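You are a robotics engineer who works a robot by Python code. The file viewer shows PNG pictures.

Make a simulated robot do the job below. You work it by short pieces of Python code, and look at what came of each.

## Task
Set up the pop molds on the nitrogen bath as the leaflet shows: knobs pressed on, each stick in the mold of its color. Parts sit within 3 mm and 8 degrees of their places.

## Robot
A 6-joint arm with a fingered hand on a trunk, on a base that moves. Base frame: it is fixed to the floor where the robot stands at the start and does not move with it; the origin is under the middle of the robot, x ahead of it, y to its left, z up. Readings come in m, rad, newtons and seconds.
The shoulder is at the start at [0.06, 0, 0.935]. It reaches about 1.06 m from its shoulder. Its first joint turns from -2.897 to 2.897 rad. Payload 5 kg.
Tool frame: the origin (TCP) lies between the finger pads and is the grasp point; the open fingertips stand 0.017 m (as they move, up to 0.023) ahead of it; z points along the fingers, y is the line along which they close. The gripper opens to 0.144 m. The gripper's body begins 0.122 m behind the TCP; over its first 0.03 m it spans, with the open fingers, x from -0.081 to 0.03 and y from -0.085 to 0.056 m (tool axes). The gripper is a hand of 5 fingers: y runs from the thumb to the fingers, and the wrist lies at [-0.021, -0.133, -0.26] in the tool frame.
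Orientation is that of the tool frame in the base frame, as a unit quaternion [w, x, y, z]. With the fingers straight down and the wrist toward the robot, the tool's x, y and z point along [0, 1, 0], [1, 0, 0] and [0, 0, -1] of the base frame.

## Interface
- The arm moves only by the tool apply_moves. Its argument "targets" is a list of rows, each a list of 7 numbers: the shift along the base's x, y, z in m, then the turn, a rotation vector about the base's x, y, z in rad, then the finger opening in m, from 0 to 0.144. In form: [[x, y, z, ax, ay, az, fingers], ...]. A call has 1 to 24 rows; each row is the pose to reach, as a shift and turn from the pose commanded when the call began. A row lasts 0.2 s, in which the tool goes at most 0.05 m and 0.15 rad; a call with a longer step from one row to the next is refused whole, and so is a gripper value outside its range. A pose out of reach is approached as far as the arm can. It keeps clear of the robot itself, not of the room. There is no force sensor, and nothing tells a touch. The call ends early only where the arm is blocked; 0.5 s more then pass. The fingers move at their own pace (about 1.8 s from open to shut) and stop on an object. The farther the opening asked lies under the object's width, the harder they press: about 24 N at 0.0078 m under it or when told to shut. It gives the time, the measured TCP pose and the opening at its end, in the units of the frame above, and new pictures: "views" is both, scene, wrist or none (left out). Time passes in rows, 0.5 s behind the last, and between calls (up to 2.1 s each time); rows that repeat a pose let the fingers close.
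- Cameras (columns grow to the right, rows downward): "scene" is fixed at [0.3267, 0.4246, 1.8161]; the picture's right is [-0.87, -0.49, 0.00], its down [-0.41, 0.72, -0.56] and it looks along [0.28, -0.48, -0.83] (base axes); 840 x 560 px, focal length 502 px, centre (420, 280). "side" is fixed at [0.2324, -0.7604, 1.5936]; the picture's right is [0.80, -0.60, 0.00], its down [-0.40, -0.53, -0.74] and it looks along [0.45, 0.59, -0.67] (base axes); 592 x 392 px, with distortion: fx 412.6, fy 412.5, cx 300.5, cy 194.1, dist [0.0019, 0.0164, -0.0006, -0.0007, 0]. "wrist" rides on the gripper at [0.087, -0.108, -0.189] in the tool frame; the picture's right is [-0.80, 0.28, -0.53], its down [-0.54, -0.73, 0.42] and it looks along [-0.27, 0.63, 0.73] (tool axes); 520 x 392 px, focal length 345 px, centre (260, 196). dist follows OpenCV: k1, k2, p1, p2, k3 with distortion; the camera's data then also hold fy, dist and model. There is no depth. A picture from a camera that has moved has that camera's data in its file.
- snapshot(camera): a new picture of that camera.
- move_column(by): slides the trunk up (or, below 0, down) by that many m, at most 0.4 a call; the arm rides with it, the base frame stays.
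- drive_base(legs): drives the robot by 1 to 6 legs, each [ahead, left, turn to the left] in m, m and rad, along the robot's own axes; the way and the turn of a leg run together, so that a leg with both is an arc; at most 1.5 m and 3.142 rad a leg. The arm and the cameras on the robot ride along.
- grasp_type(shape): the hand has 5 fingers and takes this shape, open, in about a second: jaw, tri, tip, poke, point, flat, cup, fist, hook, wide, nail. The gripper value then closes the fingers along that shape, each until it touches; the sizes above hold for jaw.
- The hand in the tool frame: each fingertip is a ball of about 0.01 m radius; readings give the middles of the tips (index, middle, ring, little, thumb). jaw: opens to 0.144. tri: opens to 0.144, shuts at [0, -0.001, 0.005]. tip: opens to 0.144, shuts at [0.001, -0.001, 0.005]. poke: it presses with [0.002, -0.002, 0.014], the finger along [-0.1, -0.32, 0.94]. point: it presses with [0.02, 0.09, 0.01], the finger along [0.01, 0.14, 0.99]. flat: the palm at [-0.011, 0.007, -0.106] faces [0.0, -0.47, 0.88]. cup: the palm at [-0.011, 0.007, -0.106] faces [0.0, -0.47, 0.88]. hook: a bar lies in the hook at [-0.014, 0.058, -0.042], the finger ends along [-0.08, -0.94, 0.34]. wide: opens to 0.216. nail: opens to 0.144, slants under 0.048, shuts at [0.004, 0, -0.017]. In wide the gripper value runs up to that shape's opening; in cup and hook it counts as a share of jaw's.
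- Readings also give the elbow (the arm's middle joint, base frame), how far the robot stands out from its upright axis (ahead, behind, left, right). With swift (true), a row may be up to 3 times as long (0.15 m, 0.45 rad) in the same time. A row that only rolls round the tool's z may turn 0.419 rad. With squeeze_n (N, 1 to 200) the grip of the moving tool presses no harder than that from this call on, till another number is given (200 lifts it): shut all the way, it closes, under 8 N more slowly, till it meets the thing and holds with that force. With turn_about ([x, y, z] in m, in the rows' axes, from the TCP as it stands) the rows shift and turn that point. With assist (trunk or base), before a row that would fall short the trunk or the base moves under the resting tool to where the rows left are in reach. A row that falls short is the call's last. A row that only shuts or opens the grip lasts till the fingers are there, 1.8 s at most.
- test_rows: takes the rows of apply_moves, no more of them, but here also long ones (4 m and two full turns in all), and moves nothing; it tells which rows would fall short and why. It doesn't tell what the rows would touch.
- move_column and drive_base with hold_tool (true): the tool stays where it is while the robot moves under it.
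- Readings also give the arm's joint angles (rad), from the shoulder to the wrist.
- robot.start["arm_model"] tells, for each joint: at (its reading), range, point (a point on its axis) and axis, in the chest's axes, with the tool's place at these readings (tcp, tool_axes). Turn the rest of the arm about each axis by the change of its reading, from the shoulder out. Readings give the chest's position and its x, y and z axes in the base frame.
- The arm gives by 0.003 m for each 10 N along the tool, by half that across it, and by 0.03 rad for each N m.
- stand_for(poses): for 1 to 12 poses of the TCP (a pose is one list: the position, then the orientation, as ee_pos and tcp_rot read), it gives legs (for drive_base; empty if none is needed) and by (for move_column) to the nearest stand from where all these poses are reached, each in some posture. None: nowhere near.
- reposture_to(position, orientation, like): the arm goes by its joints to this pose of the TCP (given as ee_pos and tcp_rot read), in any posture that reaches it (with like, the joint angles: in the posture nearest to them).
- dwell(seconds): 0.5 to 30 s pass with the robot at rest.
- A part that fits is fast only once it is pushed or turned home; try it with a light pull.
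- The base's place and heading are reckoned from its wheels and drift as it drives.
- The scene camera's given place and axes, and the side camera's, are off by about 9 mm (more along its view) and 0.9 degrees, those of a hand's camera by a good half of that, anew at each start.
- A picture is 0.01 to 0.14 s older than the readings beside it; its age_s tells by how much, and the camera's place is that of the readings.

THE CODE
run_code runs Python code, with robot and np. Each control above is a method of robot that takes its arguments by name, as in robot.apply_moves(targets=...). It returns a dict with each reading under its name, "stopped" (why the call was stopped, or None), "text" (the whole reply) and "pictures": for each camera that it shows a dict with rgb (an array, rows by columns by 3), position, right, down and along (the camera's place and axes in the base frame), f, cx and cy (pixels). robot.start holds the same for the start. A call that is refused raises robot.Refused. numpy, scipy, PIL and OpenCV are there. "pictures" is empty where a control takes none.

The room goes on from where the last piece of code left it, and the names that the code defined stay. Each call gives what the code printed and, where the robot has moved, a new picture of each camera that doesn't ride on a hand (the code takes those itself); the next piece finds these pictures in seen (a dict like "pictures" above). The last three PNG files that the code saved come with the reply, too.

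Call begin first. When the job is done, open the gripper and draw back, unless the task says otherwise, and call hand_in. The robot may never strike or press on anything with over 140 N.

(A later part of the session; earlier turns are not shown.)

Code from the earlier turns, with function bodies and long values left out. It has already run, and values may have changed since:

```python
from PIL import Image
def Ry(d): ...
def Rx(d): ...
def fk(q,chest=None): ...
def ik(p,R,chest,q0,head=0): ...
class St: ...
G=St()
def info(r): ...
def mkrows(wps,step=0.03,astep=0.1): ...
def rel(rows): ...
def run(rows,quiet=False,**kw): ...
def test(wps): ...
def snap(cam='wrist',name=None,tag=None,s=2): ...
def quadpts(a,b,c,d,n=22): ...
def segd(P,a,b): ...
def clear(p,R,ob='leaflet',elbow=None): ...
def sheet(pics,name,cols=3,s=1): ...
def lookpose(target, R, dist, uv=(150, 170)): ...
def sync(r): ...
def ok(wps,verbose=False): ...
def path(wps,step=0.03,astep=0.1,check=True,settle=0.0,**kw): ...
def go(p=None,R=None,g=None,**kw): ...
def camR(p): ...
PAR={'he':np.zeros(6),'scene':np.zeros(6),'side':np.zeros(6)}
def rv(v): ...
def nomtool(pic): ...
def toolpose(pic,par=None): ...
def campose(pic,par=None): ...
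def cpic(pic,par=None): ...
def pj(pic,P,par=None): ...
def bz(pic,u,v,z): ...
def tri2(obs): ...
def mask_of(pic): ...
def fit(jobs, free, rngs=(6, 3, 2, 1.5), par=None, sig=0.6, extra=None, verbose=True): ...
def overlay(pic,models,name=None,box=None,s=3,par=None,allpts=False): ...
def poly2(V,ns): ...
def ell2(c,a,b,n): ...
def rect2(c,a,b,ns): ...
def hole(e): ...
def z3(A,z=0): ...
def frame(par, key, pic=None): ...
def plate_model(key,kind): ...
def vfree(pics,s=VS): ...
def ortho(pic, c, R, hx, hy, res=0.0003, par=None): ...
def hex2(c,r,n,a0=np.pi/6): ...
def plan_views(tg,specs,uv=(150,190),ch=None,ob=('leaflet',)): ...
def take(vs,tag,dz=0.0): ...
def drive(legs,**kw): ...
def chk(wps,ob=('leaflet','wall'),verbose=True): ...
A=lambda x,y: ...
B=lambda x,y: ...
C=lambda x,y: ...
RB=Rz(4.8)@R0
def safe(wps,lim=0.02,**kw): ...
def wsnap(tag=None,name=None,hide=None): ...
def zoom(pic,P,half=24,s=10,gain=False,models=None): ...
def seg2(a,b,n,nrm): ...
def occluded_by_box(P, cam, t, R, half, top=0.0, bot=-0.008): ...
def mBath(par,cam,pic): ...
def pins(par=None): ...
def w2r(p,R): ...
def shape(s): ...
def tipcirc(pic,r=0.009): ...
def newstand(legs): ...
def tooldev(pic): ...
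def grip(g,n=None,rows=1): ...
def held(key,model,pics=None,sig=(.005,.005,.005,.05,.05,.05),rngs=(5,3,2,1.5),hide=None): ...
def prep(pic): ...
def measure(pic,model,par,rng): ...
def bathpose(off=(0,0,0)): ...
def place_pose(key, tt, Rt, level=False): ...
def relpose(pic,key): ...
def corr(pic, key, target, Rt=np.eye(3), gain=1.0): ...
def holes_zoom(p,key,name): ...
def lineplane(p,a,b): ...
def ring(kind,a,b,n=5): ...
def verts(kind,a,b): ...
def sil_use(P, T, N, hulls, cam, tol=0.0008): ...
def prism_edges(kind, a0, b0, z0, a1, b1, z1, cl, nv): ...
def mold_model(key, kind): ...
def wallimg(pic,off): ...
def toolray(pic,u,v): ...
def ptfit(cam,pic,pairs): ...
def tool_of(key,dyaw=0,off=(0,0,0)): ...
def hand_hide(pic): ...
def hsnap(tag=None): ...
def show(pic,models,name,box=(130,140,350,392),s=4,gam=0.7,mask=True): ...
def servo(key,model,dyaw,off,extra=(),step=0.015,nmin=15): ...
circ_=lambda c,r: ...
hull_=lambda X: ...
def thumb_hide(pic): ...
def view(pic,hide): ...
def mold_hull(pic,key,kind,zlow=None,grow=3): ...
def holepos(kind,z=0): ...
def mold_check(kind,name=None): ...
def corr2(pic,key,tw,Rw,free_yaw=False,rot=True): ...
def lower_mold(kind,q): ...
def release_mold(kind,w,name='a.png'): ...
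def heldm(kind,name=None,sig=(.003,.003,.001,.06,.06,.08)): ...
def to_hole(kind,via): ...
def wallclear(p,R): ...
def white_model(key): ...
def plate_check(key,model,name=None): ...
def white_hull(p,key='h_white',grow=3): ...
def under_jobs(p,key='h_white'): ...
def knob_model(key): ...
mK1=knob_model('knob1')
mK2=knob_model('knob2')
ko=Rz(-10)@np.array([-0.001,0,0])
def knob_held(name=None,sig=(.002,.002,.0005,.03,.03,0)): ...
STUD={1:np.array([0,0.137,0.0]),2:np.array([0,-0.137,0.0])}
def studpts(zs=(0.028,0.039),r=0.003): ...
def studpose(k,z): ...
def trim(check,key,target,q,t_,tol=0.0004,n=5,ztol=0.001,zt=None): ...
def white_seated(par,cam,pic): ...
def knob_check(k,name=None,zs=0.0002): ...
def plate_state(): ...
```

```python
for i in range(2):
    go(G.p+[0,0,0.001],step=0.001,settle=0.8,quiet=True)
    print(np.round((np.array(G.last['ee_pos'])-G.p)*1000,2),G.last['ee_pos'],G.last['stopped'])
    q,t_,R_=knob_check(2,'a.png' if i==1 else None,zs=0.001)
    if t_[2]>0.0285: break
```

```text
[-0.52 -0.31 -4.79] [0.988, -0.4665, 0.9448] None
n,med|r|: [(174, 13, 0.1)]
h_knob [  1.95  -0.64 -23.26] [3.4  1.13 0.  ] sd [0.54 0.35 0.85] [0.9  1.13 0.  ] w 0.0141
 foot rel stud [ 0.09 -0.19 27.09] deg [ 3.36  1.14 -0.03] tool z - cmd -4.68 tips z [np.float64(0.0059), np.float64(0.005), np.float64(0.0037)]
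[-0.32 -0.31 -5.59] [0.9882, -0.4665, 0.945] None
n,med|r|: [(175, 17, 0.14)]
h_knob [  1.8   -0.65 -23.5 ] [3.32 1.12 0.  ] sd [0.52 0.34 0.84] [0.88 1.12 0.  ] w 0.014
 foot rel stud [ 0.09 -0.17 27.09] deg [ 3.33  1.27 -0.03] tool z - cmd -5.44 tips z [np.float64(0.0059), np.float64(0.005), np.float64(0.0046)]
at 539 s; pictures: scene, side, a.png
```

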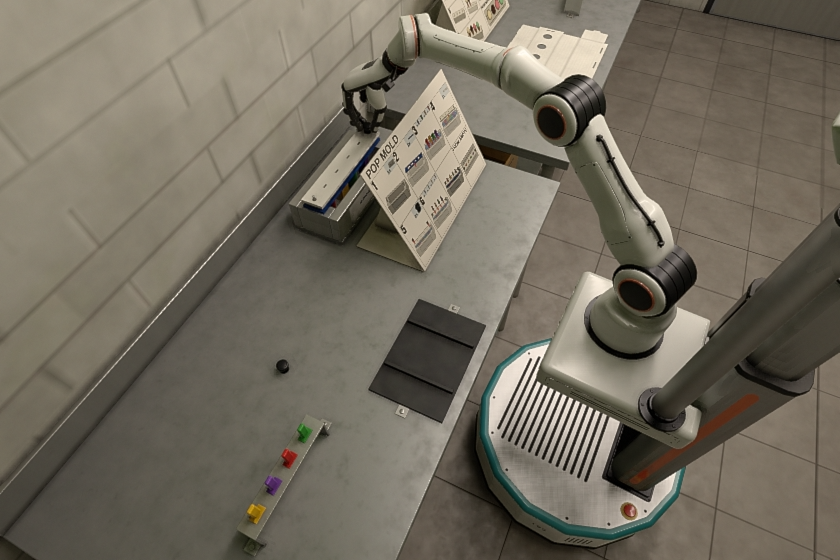

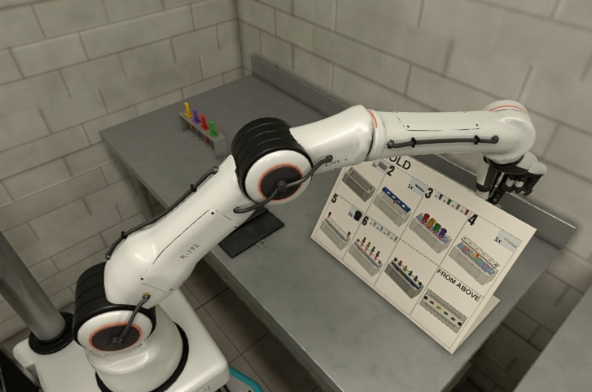

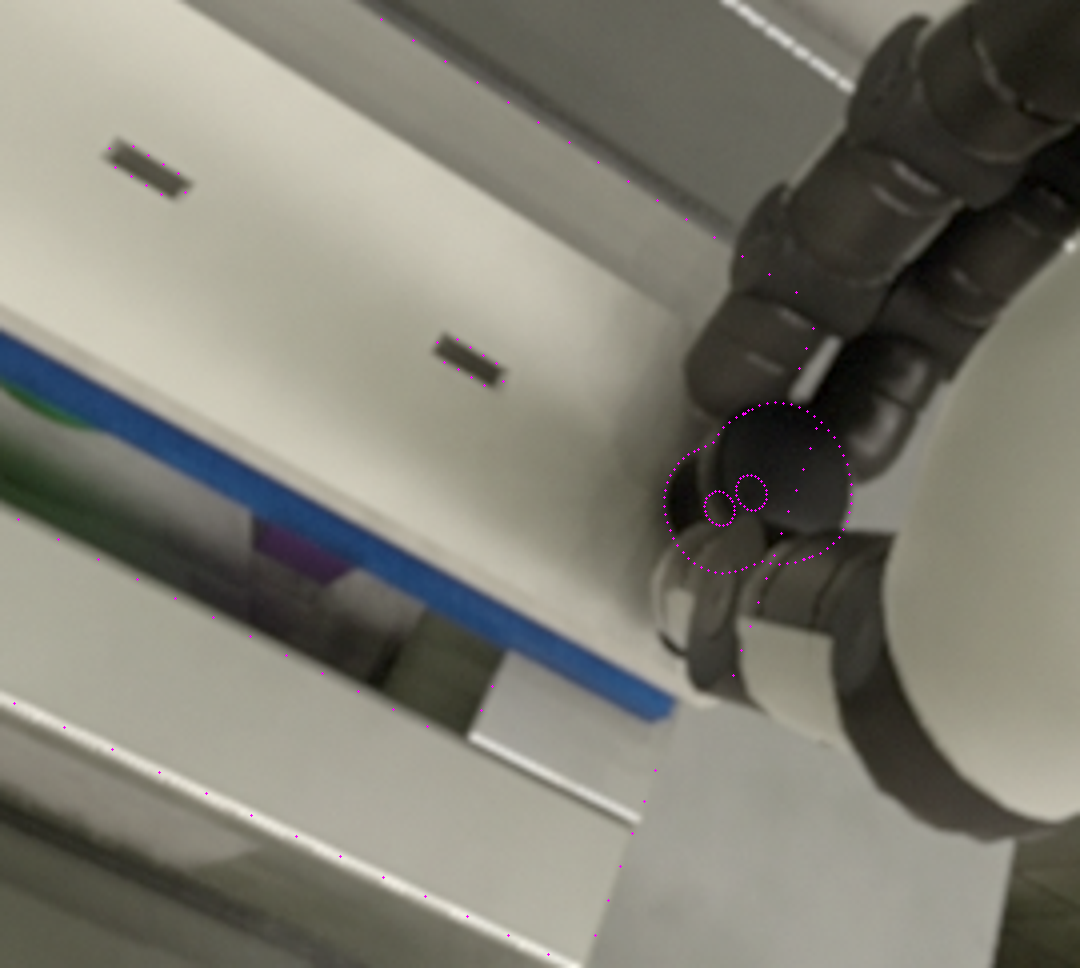

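```python
go(G.p-[0,0,0.0055],step=0.002,settle=0.6,quiet=True)
print(np.round((np.array(G.last['ee_pos'])-G.p)*1000,2))
grip(0.042,20,2)
go(G.p+[0,0,0.06],step=0.012,settle=0.8,quiet=True)
q=hsnap('knob2 on');q['occ']=['blue','white']
PAR['knob2_start']=PAR['knob2'].copy()
t,R=studpose(2,0.028);PAR['knob2']=np.array([*t,0,0,PAR['bath'][5]])
fit([(q,white_seated),(q,mBath)],vfree([q],[0.001,0.001,0.0007]+[0.0015]*3),rngs=(4,2,1.5))
SD=fit([(q,mK2)],{'knob2':[.002,.002,.0003,.05,.05,0]},rngs=(4,2,1.5))
t,R=relpose(q,'knob2');print(np.round((t-STUD[2])*1000,2),np.degrees(PAR['knob2'][3:]),SD)
show(q,[mK2,white_seated,mBath],'a.png',(60,150,330,392),4,0.7,False);
```

```text
[-0.22 -0.11 -0.69]
w 0.0419 tips [[0.0134, 0.0307, 0.0057], [-0.0129, 0.0308, 0.0048], [-0.0353, -0.0094, -0.0792], [-0.0522, -0.0105, -0.0889], [0.0006, -0.0323, 0.0037]] [-0.0005  0.0001 -0.0019]
n,med|r|: [(176, 31, 0.04), (176, 75, 0.06)]
n,med|r|: [(176, 59, 0.08)]
[ 0.26 -0.08 28.02] [0.2808 0.5558 4.85  ] {'knob2': array([0.0002, 0.0002, 0.0003, 0.0133, 0.0158, 0.    ])}
at 544 s; pictures: scene, side, a.png
```

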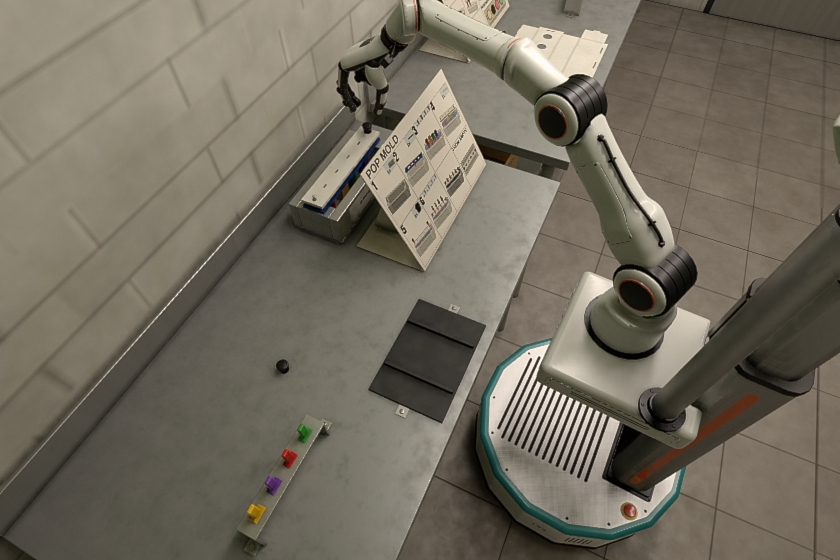

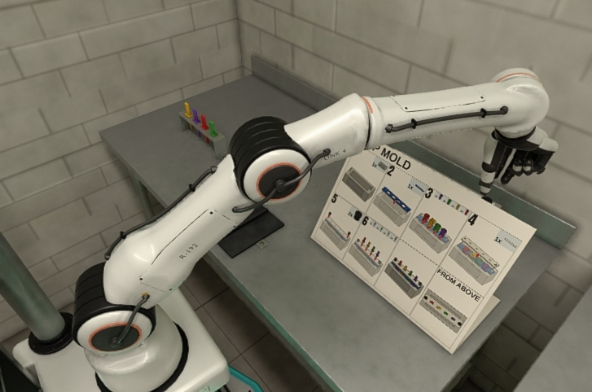

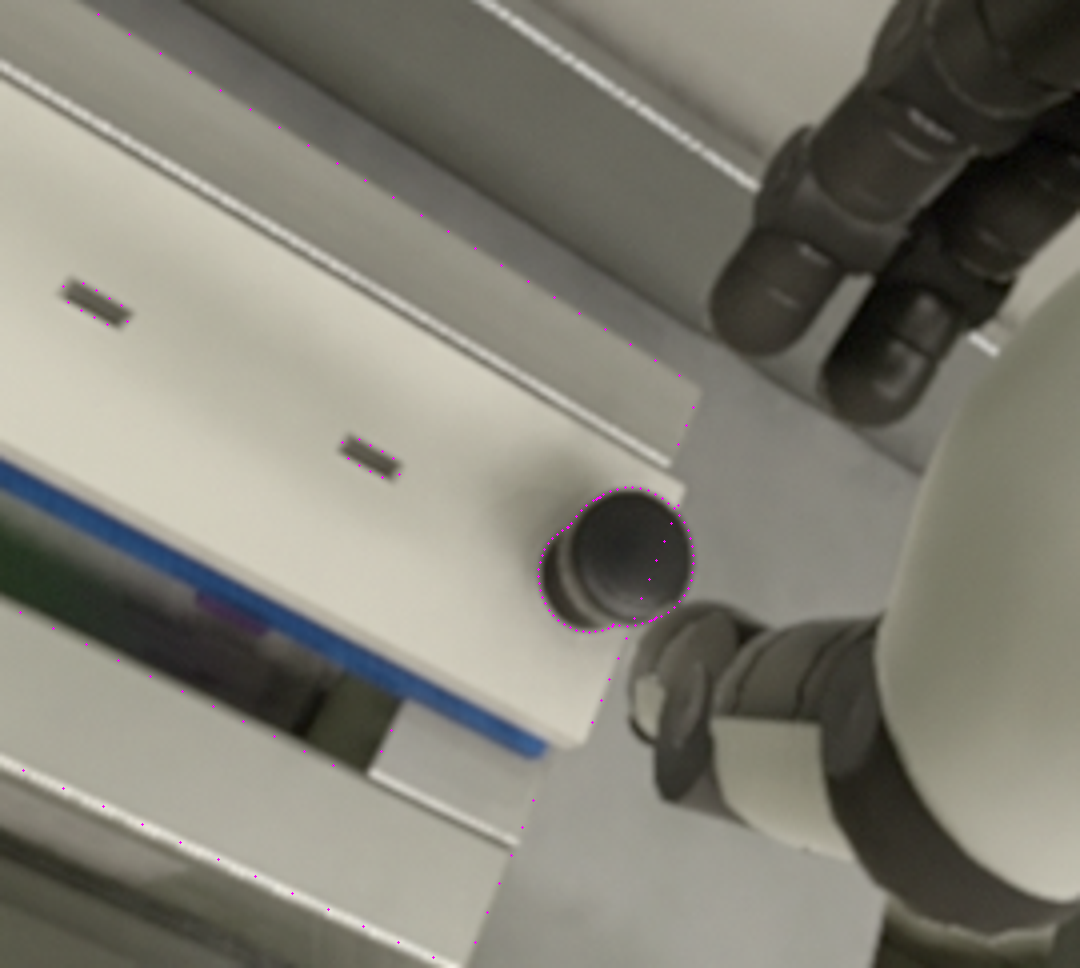

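```python
for ch in [(0.185,-0.12,1.035),(0.185,-0.10,1.0),(0.185,-0.08,1.035),(0.17,-0.12,1.035)]:
    print(ch)
    for nm,p in [('k1',(0.8152,0.1635,0.8225)),('k1 up',(0.8152,0.1635,0.9)),('yel',(0.655,0.42,0.90)),('yel up',(0.655,0.42,1.04)),('grn',(0.665,0.27,0.90)),('grn up',(0.665,0.27,1.04)),('s1',studpose(1,0.05)[0]),('pur',bathpose([0,-0.087,0.055])[0]),('pur up',bathpose([0,-0.087,0.17])[0])]:
        q,e,pts=ik(np.array(p),RB,np.array(ch),[0.0,0.5,0,1.2,0,0.8,0]);print('  ',nm,np.round(q,2),round(e,4),np.round(pts[3],3))
```

```text
(0.185, -0.12, 1.035)
   k1 [-0.52  0.43  0.    1.91 -1.01  0.38  1.15] 0.0 [ 0.404 -0.028  1.34 ]
   k1 up [-0.52  0.31  0.    1.86 -0.76  0.52  0.8 ] 0.0 [ 0.371 -0.047  1.36 ]
   yel [-1.07  0.49  0.    1.59 -1.01  0.96  1.2 ] 0.0 [0.342 0.058 1.328]
   yel up [-1.07  0.39  0.    1.4  -0.96  1.24  0.87] 0.0 [0.327 0.029 1.348]
   grn [-0.89  0.2   0.    2.02 -1.03  0.72  1.24] 0.0 [ 0.312 -0.036  1.375]
   grn up [-0.89  0.05  0.    1.83 -0.87  1.03  0.83] 0.0 [ 0.28  -0.076  1.387]
   s1 [ 0.18  0.52  0.    1.44  0.12  0.67 -0.63] 0.0 [ 0.451 -0.156  1.323]
   pur [ 0.49  0.82  0.    0.94  0.17  1.02 -1.05] 0.0 [ 0.497 -0.254  1.247]
   pur up [ 0.49  0.86  0.    0.59 -0.02  1.36 -1.02] 0.0 [ 0.504 -0.258  1.237]
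(0.185, -0.1, 1.0)
   k1 [-0.48  0.35  0.    1.93 -0.86  0.4   0.95] 0.0 [ 0.385 -0.026  1.319]
   k1 up [-0.48  0.24  0.    1.86 -0.67  0.57  0.65] 0.0 [ 0.353 -0.042  1.334]
   yel [-1.05  0.41  0.    1.62 -0.99  0.99  1.13] 0.0 [0.333 0.054 1.309]
   yel up [-1.05  0.32  0.    1.4  -0.95  1.29  0.8 ] 0.0 [0.319 0.031 1.323]
   grn [-0.86  0.11  0.    2.03 -0.96  0.77  1.11] 0.0 [ 0.295 -0.041  1.348]
   grn up [-0.86 -0.01  0.    1.81 -0.85  1.09  0.73] 0.0 [ 0.268 -0.072  1.354]
   s1 [ 0.21  0.5   0.    1.37  0.09  0.77 -0.66] 0.0 [ 0.445 -0.142  1.291]
   pur [ 0.52  0.86  0.    0.79  0.11  1.15 -1.06] 0.0 [ 0.5   -0.245  1.201]
   pur up [ 0.52  1.03  0.    0.21 -0.12  1.61 -1.06] 0.0063 [ 0.526 -0.259  1.149]
(0.185, -0.08, 1.035)
   k1 [-0.45  0.39  0.    1.97 -1.01  0.31  1.13] 0.0 [ 0.399 -0.005  1.347]
   k1 up [-0.45  0.26  0.    1.93 -0.7   0.46  0.72] 0.0 [ 0.362 -0.023  1.366]
   yel [-1.03  0.41  0.    1.72 -1.02  0.89  1.23] 0.0 [0.335 0.071 1.345]
   yel up [-1.03  0.28  0.    1.54 -0.94  1.18  0.88] 0.0 [0.315 0.038 1.364]
   grn [-0.83  0.12  0.    2.11 -1.02  0.67  1.23] 0.0 [ 0.3   -0.019  1.382]
   grn up [-0.83 -0.04  0.    1.92 -0.84  0.98  0.79] 0.0 [ 0.263 -0.06   1.39 ]
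   s1 [ 0.24  0.54  0.    1.4   0.16  0.7  -0.73] 0.0 [ 0.455 -0.131  1.318]
   pur [ 0.54  0.91  0.    0.78  0.15  1.11 -1.1 ] 0.0 [ 0.505 -0.236  1.221]
   pur up [ 0.54  1.08  0.    0.21 -0.09  1.58 -1.08] 0.003 [ 0.528 -0.249  1.169]
(0.17, -0.12, 1.035)
   k1 [-0.5   0.46  0.    1.86 -0.96  0.38  1.09] 0.0 [ 0.398 -0.026  1.335]
   k1 up [-0.5   0.34  0.    1.82 -0.73  0.52  0.76] 0.0 [ 0.366 -0.044  1.355]
   yel [-1.05  0.51  0.    1.56 -1.    0.95  1.17] 0.0 [0.334 0.061 1.324]
   yel up [-1.05  0.41  0.    1.36 -0.95  1.23  0.84] 0.0 [0.318 0.033 1.344]
   grn [-0.87  0.22  0.    1.99 -1.01  0.71  1.21] 0.0 [ 0.305 -0.032  1.372]
   grn up [-0.87  0.07  0.    1.8  -0.86  1.02  0.81] 0.0 [ 0.272 -0.069  1.385]
   s1 [ 0.17  0.56  0.    1.37  0.1   0.69 -0.61] 0.0 [ 0.448 -0.157  1.314]
   pur [ 0.48  0.88  0.    0.84  0.14  1.06 -1.03] 0.0 [ 0.494 -0.257  1.23 ]
   pur up [ 0.48  1.    0.    0.35 -0.08  1.48 -1.01] 0.0 [ 0.512 -0.267  1.194]
at 544 s; pictures: none, as the robot has not moved
```

```python
safe([((0.985,-0.46,1.04),RB),((0.968,-0.14,1.04),RB),((0.93,-0.05,1.04),RB),((0.82,-0.03,1.04),RB)],step=0.035,settle=0.4)
x,y,h=G.last['robot x, y, heading'];print(x,y,h)
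r=newstand([[0.0,-0.13-y,0],[0.185-x,0,0]])
r=robot.move_column(by=1.04-G.last['chest position'][2]);sync(r);print(r['chest position'],r['ee_pos'],r['joint angles'])
```

```text
min clearances [0.04  0.119 0.087 0.059 0.222 0.162]
t 548.9 pos [ 0.8199 -0.0298  1.0397] dp(mm) [-0.1  0.2 -0.3] dR(deg) [-0.16 -0.01 -0.18] w 0.0419 q [-0.415, 0.225, 0.0, 1.56, -0.527, 0.885, 0.255]  
0.1475 -0.2743 0.004
stand 6 None [0.1849, -0.1351, 0.005] [0.1858, -0.1342, 1.0149] [0.859, 0.1147, 1.0395]
[0.1861, -0.135, 1.0372] [0.8586, 0.1152, 1.0654] [-0.415, 0.227, 0.0, 1.555, -0.527, 0.888, 0.251]
at 552 s; pictures: scene, side
```

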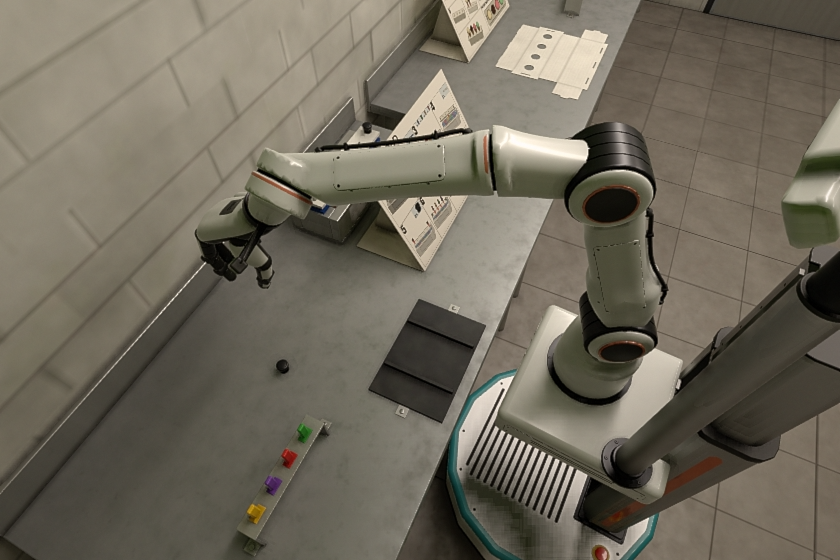

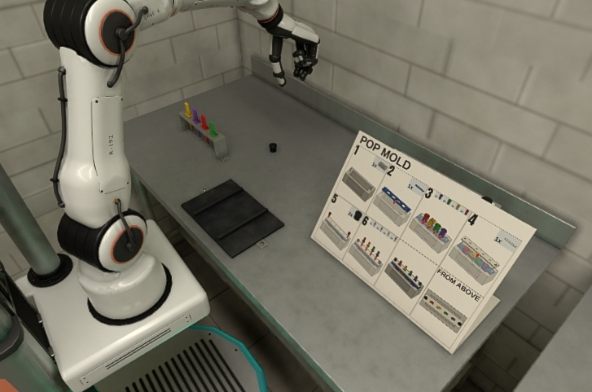

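```python
safe([((0.90,-0.03,1.05),RB),((0.965,-0.13,1.04),RB),((0.972,-0.20,1.01),RB)],step=0.035,settle=0.8)
qa=hsnap('st6');qa['occ']=['blue','white']
safe([((0.975,-0.27,1.02),RB)],step=0.03,settle=0.8)
qb=hsnap('st6');qb['occ']=['blue','white']
print(PAR['st6'])
jobs=[(q,m) for q in (qa,qb) for m in (mBath,white_seated)]
SD=fit(jobs,{'st6':[.005,.005,0.0005,0.0005,0.0005,.004],**vfree([qa,qb],[0.0007]*3+[0.0012]*3)},rngs=(7,4,2,1.5))
print(PAR['st6']*1000,SD['st6']*1000)
a=show(qa,[mBath,white_seated,studpts()],None,(0,100,350,392),2,0.7);b=show(qb,[mBath,white_seated,studpts()],None,(0,100,350,392),2,0.7)
Image.fromarray(np.hstack([a,b])).save('a.png')
```

```text
min clearances [0.033 0.121 0.079 0.059 0.223 0.163]
t 555.9 pos [ 0.9712 -0.2008  1.0096] dp(mm) [-0.8 -0.8 -0.4] dR(deg) [-0.08  0.08  0.14] w 0.0419 q [0.171, 0.468, 0.0, 1.354, 0.021, 0.815, -0.593]  
min clearances [0.05  0.116 0.081 0.06  0.224 0.164]
t 557.4 pos [ 0.9731 -0.2701  1.0193] dp(mm) [-1.9 -0.1 -0.7] dR(deg) [-0.08  0.08  0.14] w 0.0419 q [0.281, 0.517, 0.0, 1.257, 0.068, 0.904, -0.754]  
[ 0.0038  0.0005 -0.0004 -0.      0.0004  0.0014]
n,med|r|: [(177, 61, 0.16), (177, 3, 0.26), (178, 88, 0.13), (178, 24, 0.07)]
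[ 3.7571  1.9026 -0.3263  0.0253  0.3654  1.0168] [0.5129 0.5534 0.3805 0.4843 0.4891 1.1824]
at 557 s; pictures: scene, side, a.png
```

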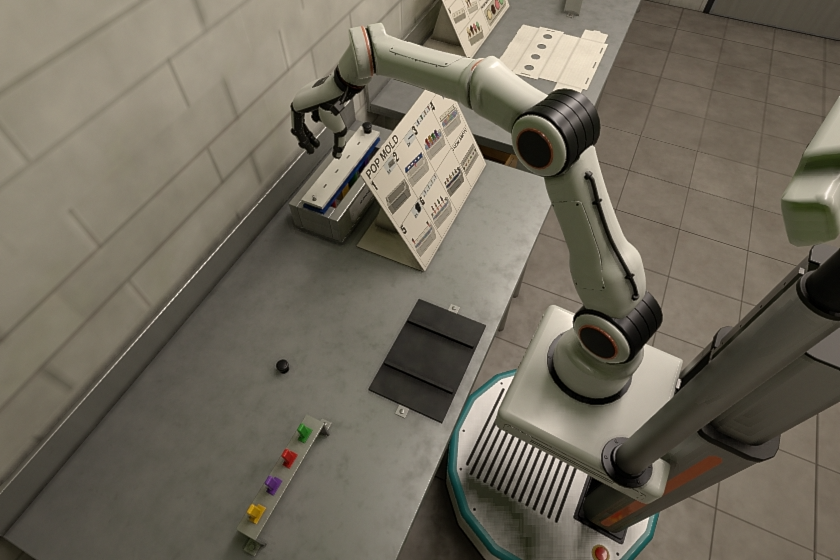

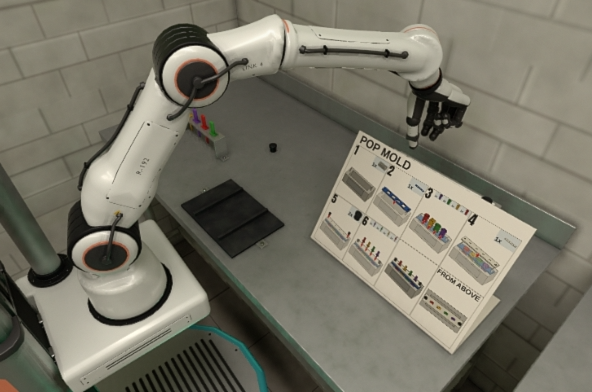

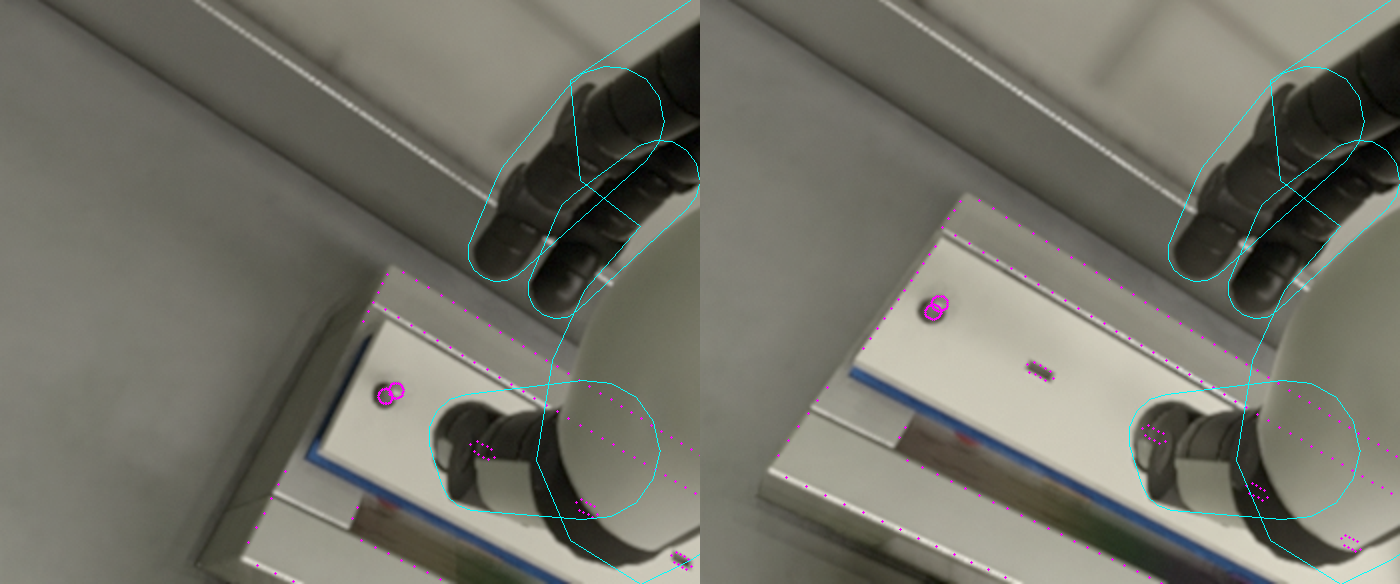

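```python
print(ko,PAR['knob1'],G.bias)
safe([((0.968,-0.14,1.04),RB),((0.93,-0.04,1.04),RB),((0.83,0.11,0.97),RB),((0.813,0.12,0.90),RB)],step=0.035,settle=0.8)
qa=hsnap('k1')
G.bias=np.array([0.0005,0.0003,0.0008])
pw,Rw=tool_of('knob1',0,ko+[0,0,0.075]);print(pw,np.degrees(PAR['knob1'][5]))
a=show(qa,[mK1],'a.png',(60,150,330,392),4,0.7)
```

```text
[-0.001   0.0002  0.    ] [0.8152 0.1635 0.8    0.     0.     0.    ] [0.0008 0.0003 0.0012]
min clearances [0.041 0.122 0.089 0.059 0.222 0.162]
t 562.5 pos [0.8133 0.1191 0.8993] dp(mm) [ 0.3 -0.9 -0.7] dR(deg) [-0.08  0.08  0.14] w 0.0419 q [-0.459, 0.271, 0.0, 1.925, -0.728, 0.466, 0.761]  
[0.8143 0.1637 0.875 ] 0.0
at 562 s; pictures: scene, side, a.png
```

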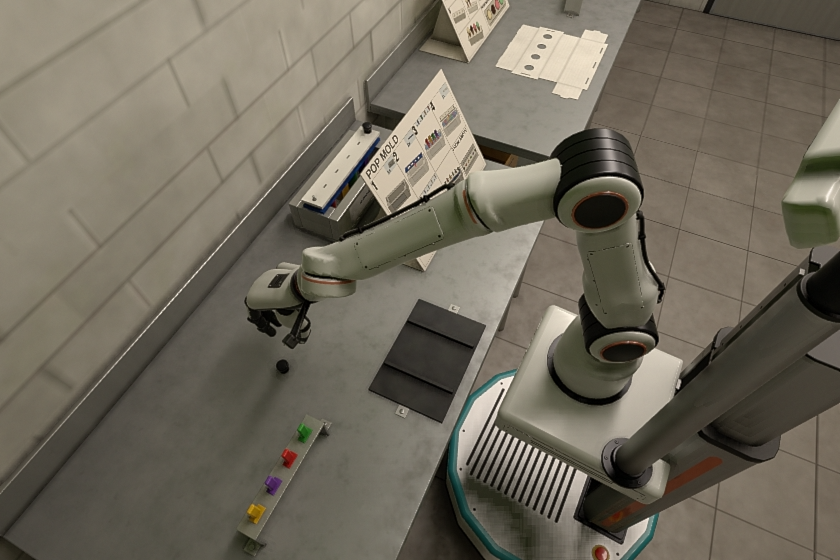

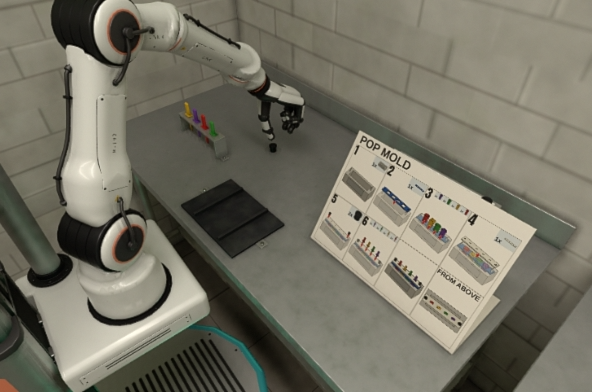

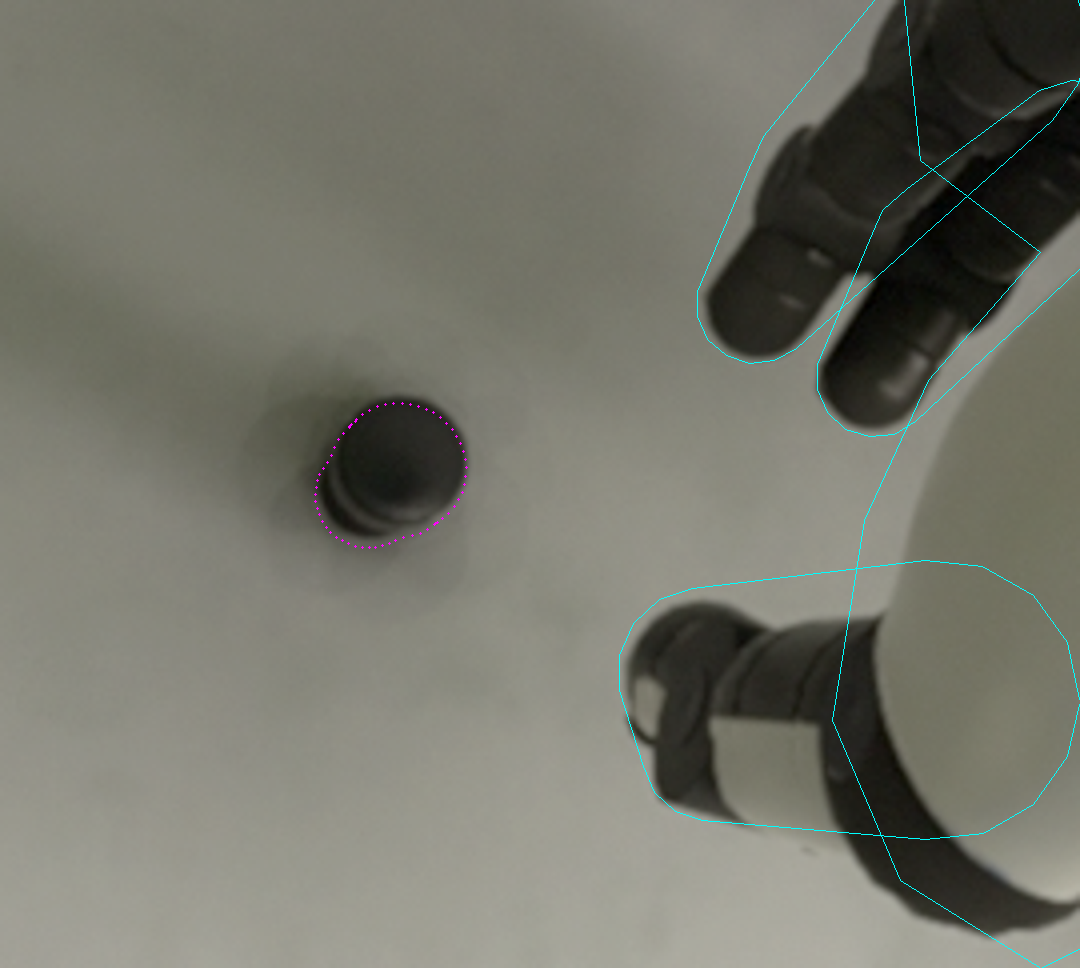

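```python
SD=fit([(qa,mK1)],{'knob1':[.003,.003,0.0005,0,0,0],**vfree([qa],[0.0007]*3+[0.001]*3)},rngs=(5,3,2,1.5));print(PAR['knob1'])
for z in (0.075,0.045):
    q,e=servo('knob1',mK1,4.8,ko+[0,0,z])
    G.bias=G.bias-0.7*e
print(G.bias)
show(q,[mK1],'a.png',(150,190,330,350),6,0.7);
```

```text
n,med|r|: [(179, 61, 0.1)]
[0.8165 0.1641 0.8002 0.     0.     0.    ]
n,med|r|: [(180, 52, 0.09)]
 err mm [ 0.19 -0.18 -0.06] deg [-0.12  0.03  0.19] n 52
n,med|r|: [(181, 45, 0.11)]
 err mm [ 0.18 -0.29  0.06] deg [-0.1   0.08  0.21] n 45
[0.0002 0.0006 0.0008]
at 566 s; pictures: scene, side, a.png
```

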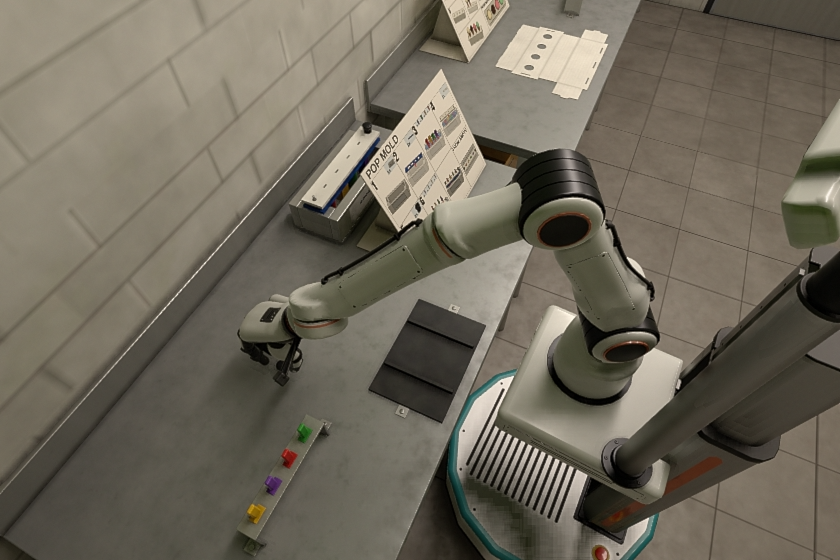

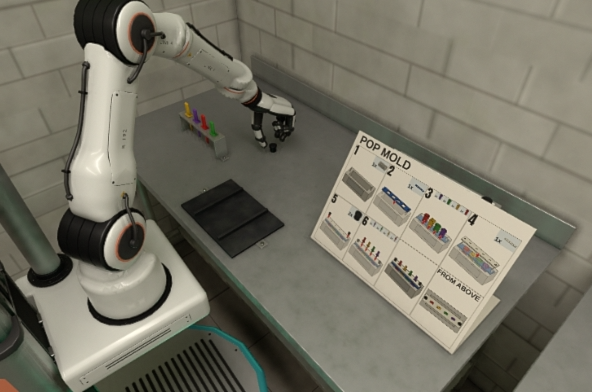

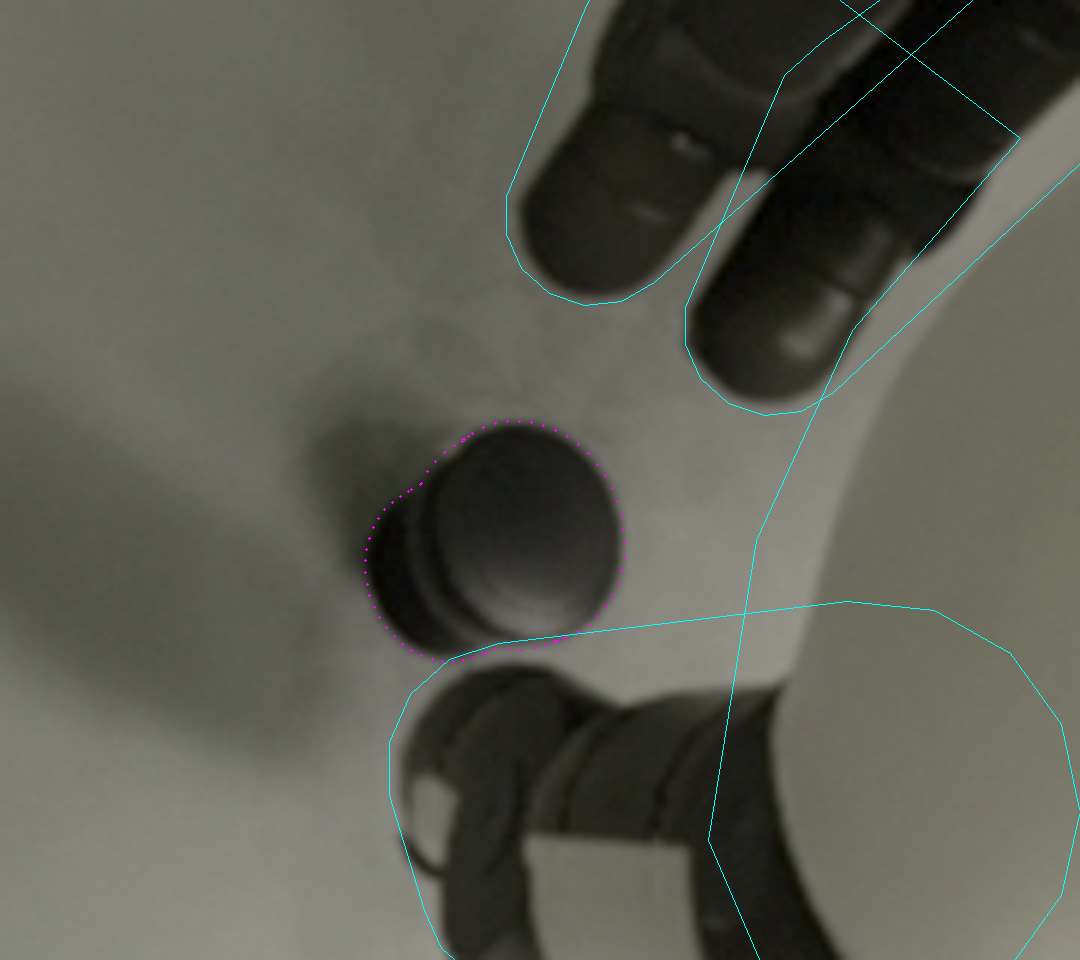

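```python
q,e=servo('knob1',mK1,4.8,ko+[0,0,0.0225],step=0.008)
assert np.abs(e).max()<0.0015
grip(0.027,10);grip(0,10,4)
PAR['h_knob']=np.array([0.001,0,-0.0225,0,0,0])
knob_held()
go(G.p+[0,0,0.04],step=0.008,settle=0.6,quiet=True)
q,qm=knob_held('a.png')
```

```text
n,med|r|: [(182, 54, 0.1)]
 err mm [ 0.59 -0.39 -0.88] deg [-0.13  0.01  0.25] n 54
w 0.0274 tips [[0.0125, 0.0224, 0.0052], [-0.0124, 0.0231, 0.0041], [-0.0357, -0.0098, -0.0787], [-0.0523, -0.0111, -0.0883], [-0.0006, -0.0243, 0.0038]] [-0.0006 -0.0004 -0.0014]
w 0.0176 tips [[0.013, 0.0184, 0.0057], [-0.0129, 0.0196, 0.0049], [-0.0357, -0.0088, -0.088], [-0.0513, -0.009, -0.0959], [-0.0003, -0.0197, 0.0043]] [-0.0006 -0.0005 -0.0014]
n,med|r|: [(183, 5, 0.11)]
h_knob [  1.53  -0.27 -22.47] [0.14 0.1  0.  ] sd [0.68 0.55 0.49] [1.66 1.68 0.  ] w 0.0176
n,med|r|: [(184, 26, 0.1)]
h_knob [  0.95  -0.06 -22.36] [0.17 0.62 0.  ] sd [0.34 0.22 0.47] [0.83 1.35 0.  ] w 0.0175
at 572 s; pictures: scene, side, a.png
```

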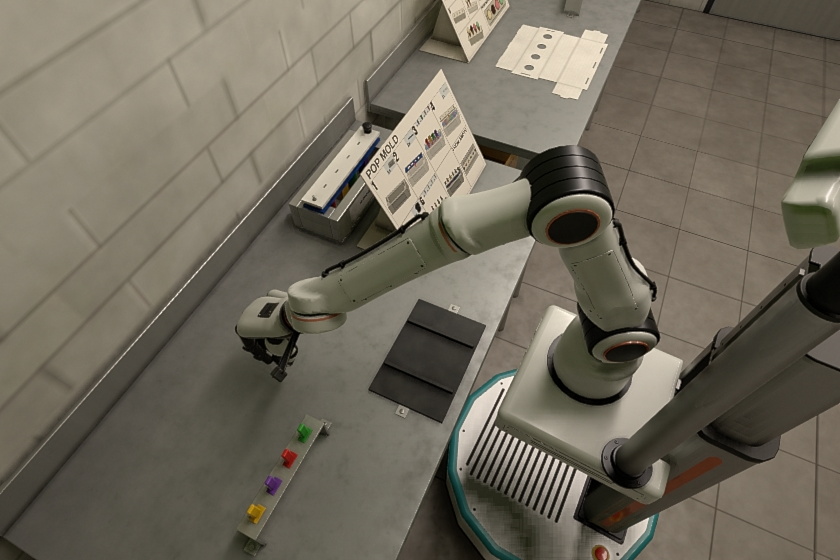

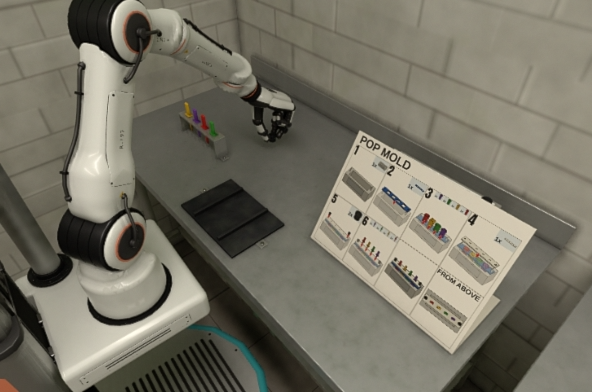

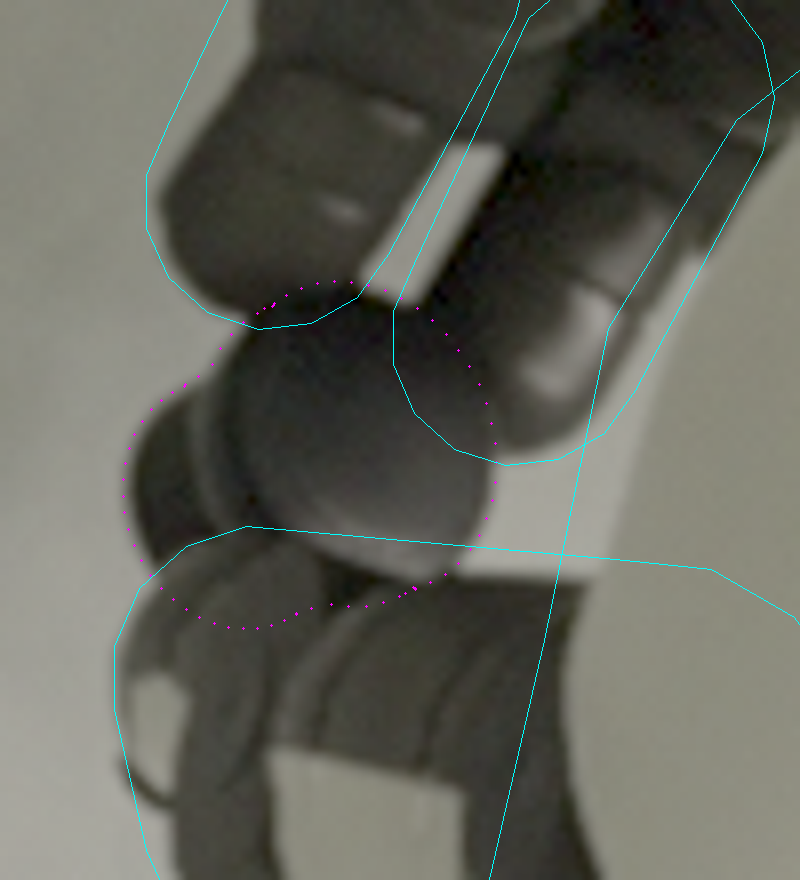

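```python
pw,Rw=place_pose('h_knob',*studpose(1,0.058),level=True);p,R=w2r(pw,Rw);print(p)
safe([((0.84,0.10,0.98),RB),((0.93,-0.04,1.03),RB),((0.966,-0.14,1.03),RB),(p+[0,0,0.025],R),(p,R)],step=0.03,settle=0.8)
q,t_,R_=knob_check(1,'a.png')
```

```text
[ 0.966  -0.1948  0.9753]
min clearances [0.04  0.089 0.05  0.061 0.224 0.164]
t 576.8 pos [ 0.9648 -0.197   0.974 ] dp(mm) [-1.2 -2.2 -1.3] dR(deg) [-0.15 -0.15 -0.17] w 0.0175 q [0.166, 0.466, 0.0, 1.449, 0.072, 0.703, -0.585]  
n,med|r|: [(185, 24, 0.11)]
h_knob [  0.96  -0.18 -22.35] [-0.11  0.65  0.  ] sd [0.26 0.17 0.2 ] [0.71 1.02 0.  ] w 0.0175
 foot rel stud [-1.4  -2.3  56.19] deg [-0.27  0.53 -0.1 ] tool z - cmd -2.21 tips z [np.float64(0.0057), np.float64(0.0052), np.float64(0.0043)]
at 577 s; pictures: scene, side, a.png
```

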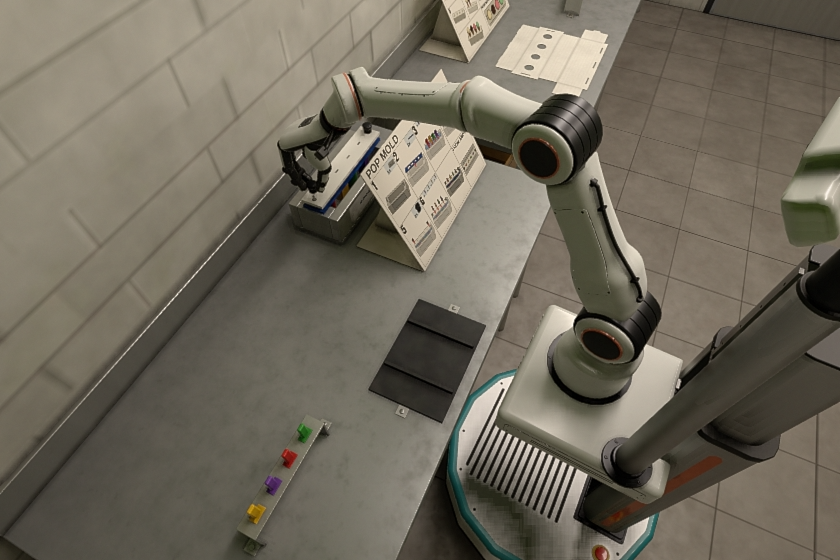

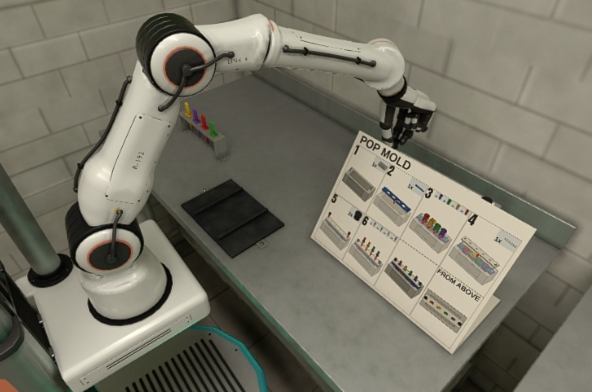

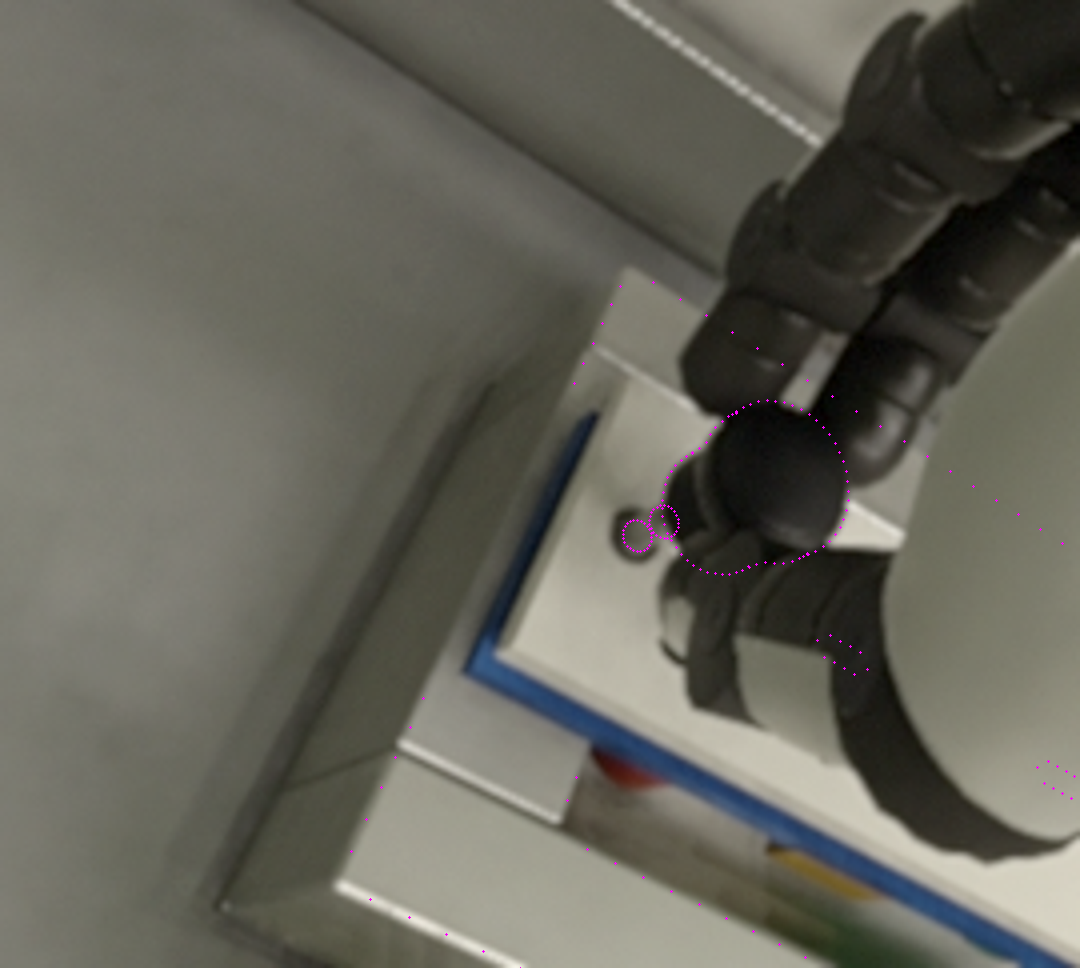

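```python
ck=lambda:knob_check(1,'a.png')
q,t_=trim(ck,'h_knob',studpose(1,0.050),q,t_,tol=0.0005,n=2,zt=0.050)
q,t_=trim(ck,'h_knob',studpose(1,0.0435),q,t_,tol=0.0004,n=4,zt=0.0435)
print(len(measure(view(q,q['hide']),mBath,PAR,1.5)[0]))
```

```text
n,med|r|: [(186, 23, 0.09)]
h_knob [  0.89  -0.16 -22.34] [-0.13  0.67  0.  ] sd [0.27 0.17 0.2 ] [0.71 1.02 0.  ] w 0.0175
 foot rel stud [ 0.39  1.57 50.82] deg [-0.27  0.54 -0.09] tool z - cmd -1.41 tips z [np.float64(0.0057), np.float64(0.0052), np.float64(0.0043)]
n,med|r|: [(187, 23, 0.09)]
h_knob [  0.86  -0.15 -22.32] [-0.13  0.69  0.  ] sd [0.26 0.17 0.2 ] [0.71 1.02 0.  ] w 0.0175
 foot rel stud [ 0.03 -0.18 49.44] deg [-0.31  0.52 -0.1 ] tool z - cmd -1.98 tips z [np.float64(0.0057), np.float64(0.0052), np.float64(0.0043)]
n,med|r|: [(188, 20, 0.13)]
h_knob [  0.79  -0.11 -22.31] [-0.05  0.67  0.  ] sd [0.32 0.19 0.2 ] [0.72 1.09 0.  ] w 0.0175
 foot rel stud [ 0.16 -1.01 43.16] deg [-0.2   0.55 -0.07] tool z - cmd -2.33 tips z [np.float64(0.0057), np.float64(0.0052), np.float64(0.0043)]
n,med|r|: [(189, 21, 0.11)]
h_knob [  0.92  -0.12 -22.3 ] [-0.02  0.69  0.  ] sd [0.31 0.18 0.2 ] [0.71 1.02 0.  ] w 0.0175
 foot rel stud [-0.51  0.68 43.59] deg [-0.16  0.54 -0.11] tool z - cmd -2.25 tips z [np.float64(0.0057), np.float64(0.0052), np.float64(0.0043)]
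n,med|r|: [(190, 19, 0.12)]
h_knob [  0.74  -0.07 -22.28] [0.01 0.7  0.  ] sd [0.33 0.19 0.2 ] [0.72 1.1  0.  ] w 0.0175
 foot rel stud [ 0.09  0.3  44.16] deg [-0.11  0.56 -0.07] tool z - cmd -1.61 tips z [np.float64(0.0057), np.float64(0.0052), np.float64(0.0043)]
35
at 582 s; pictures: scene, side, a.png
```

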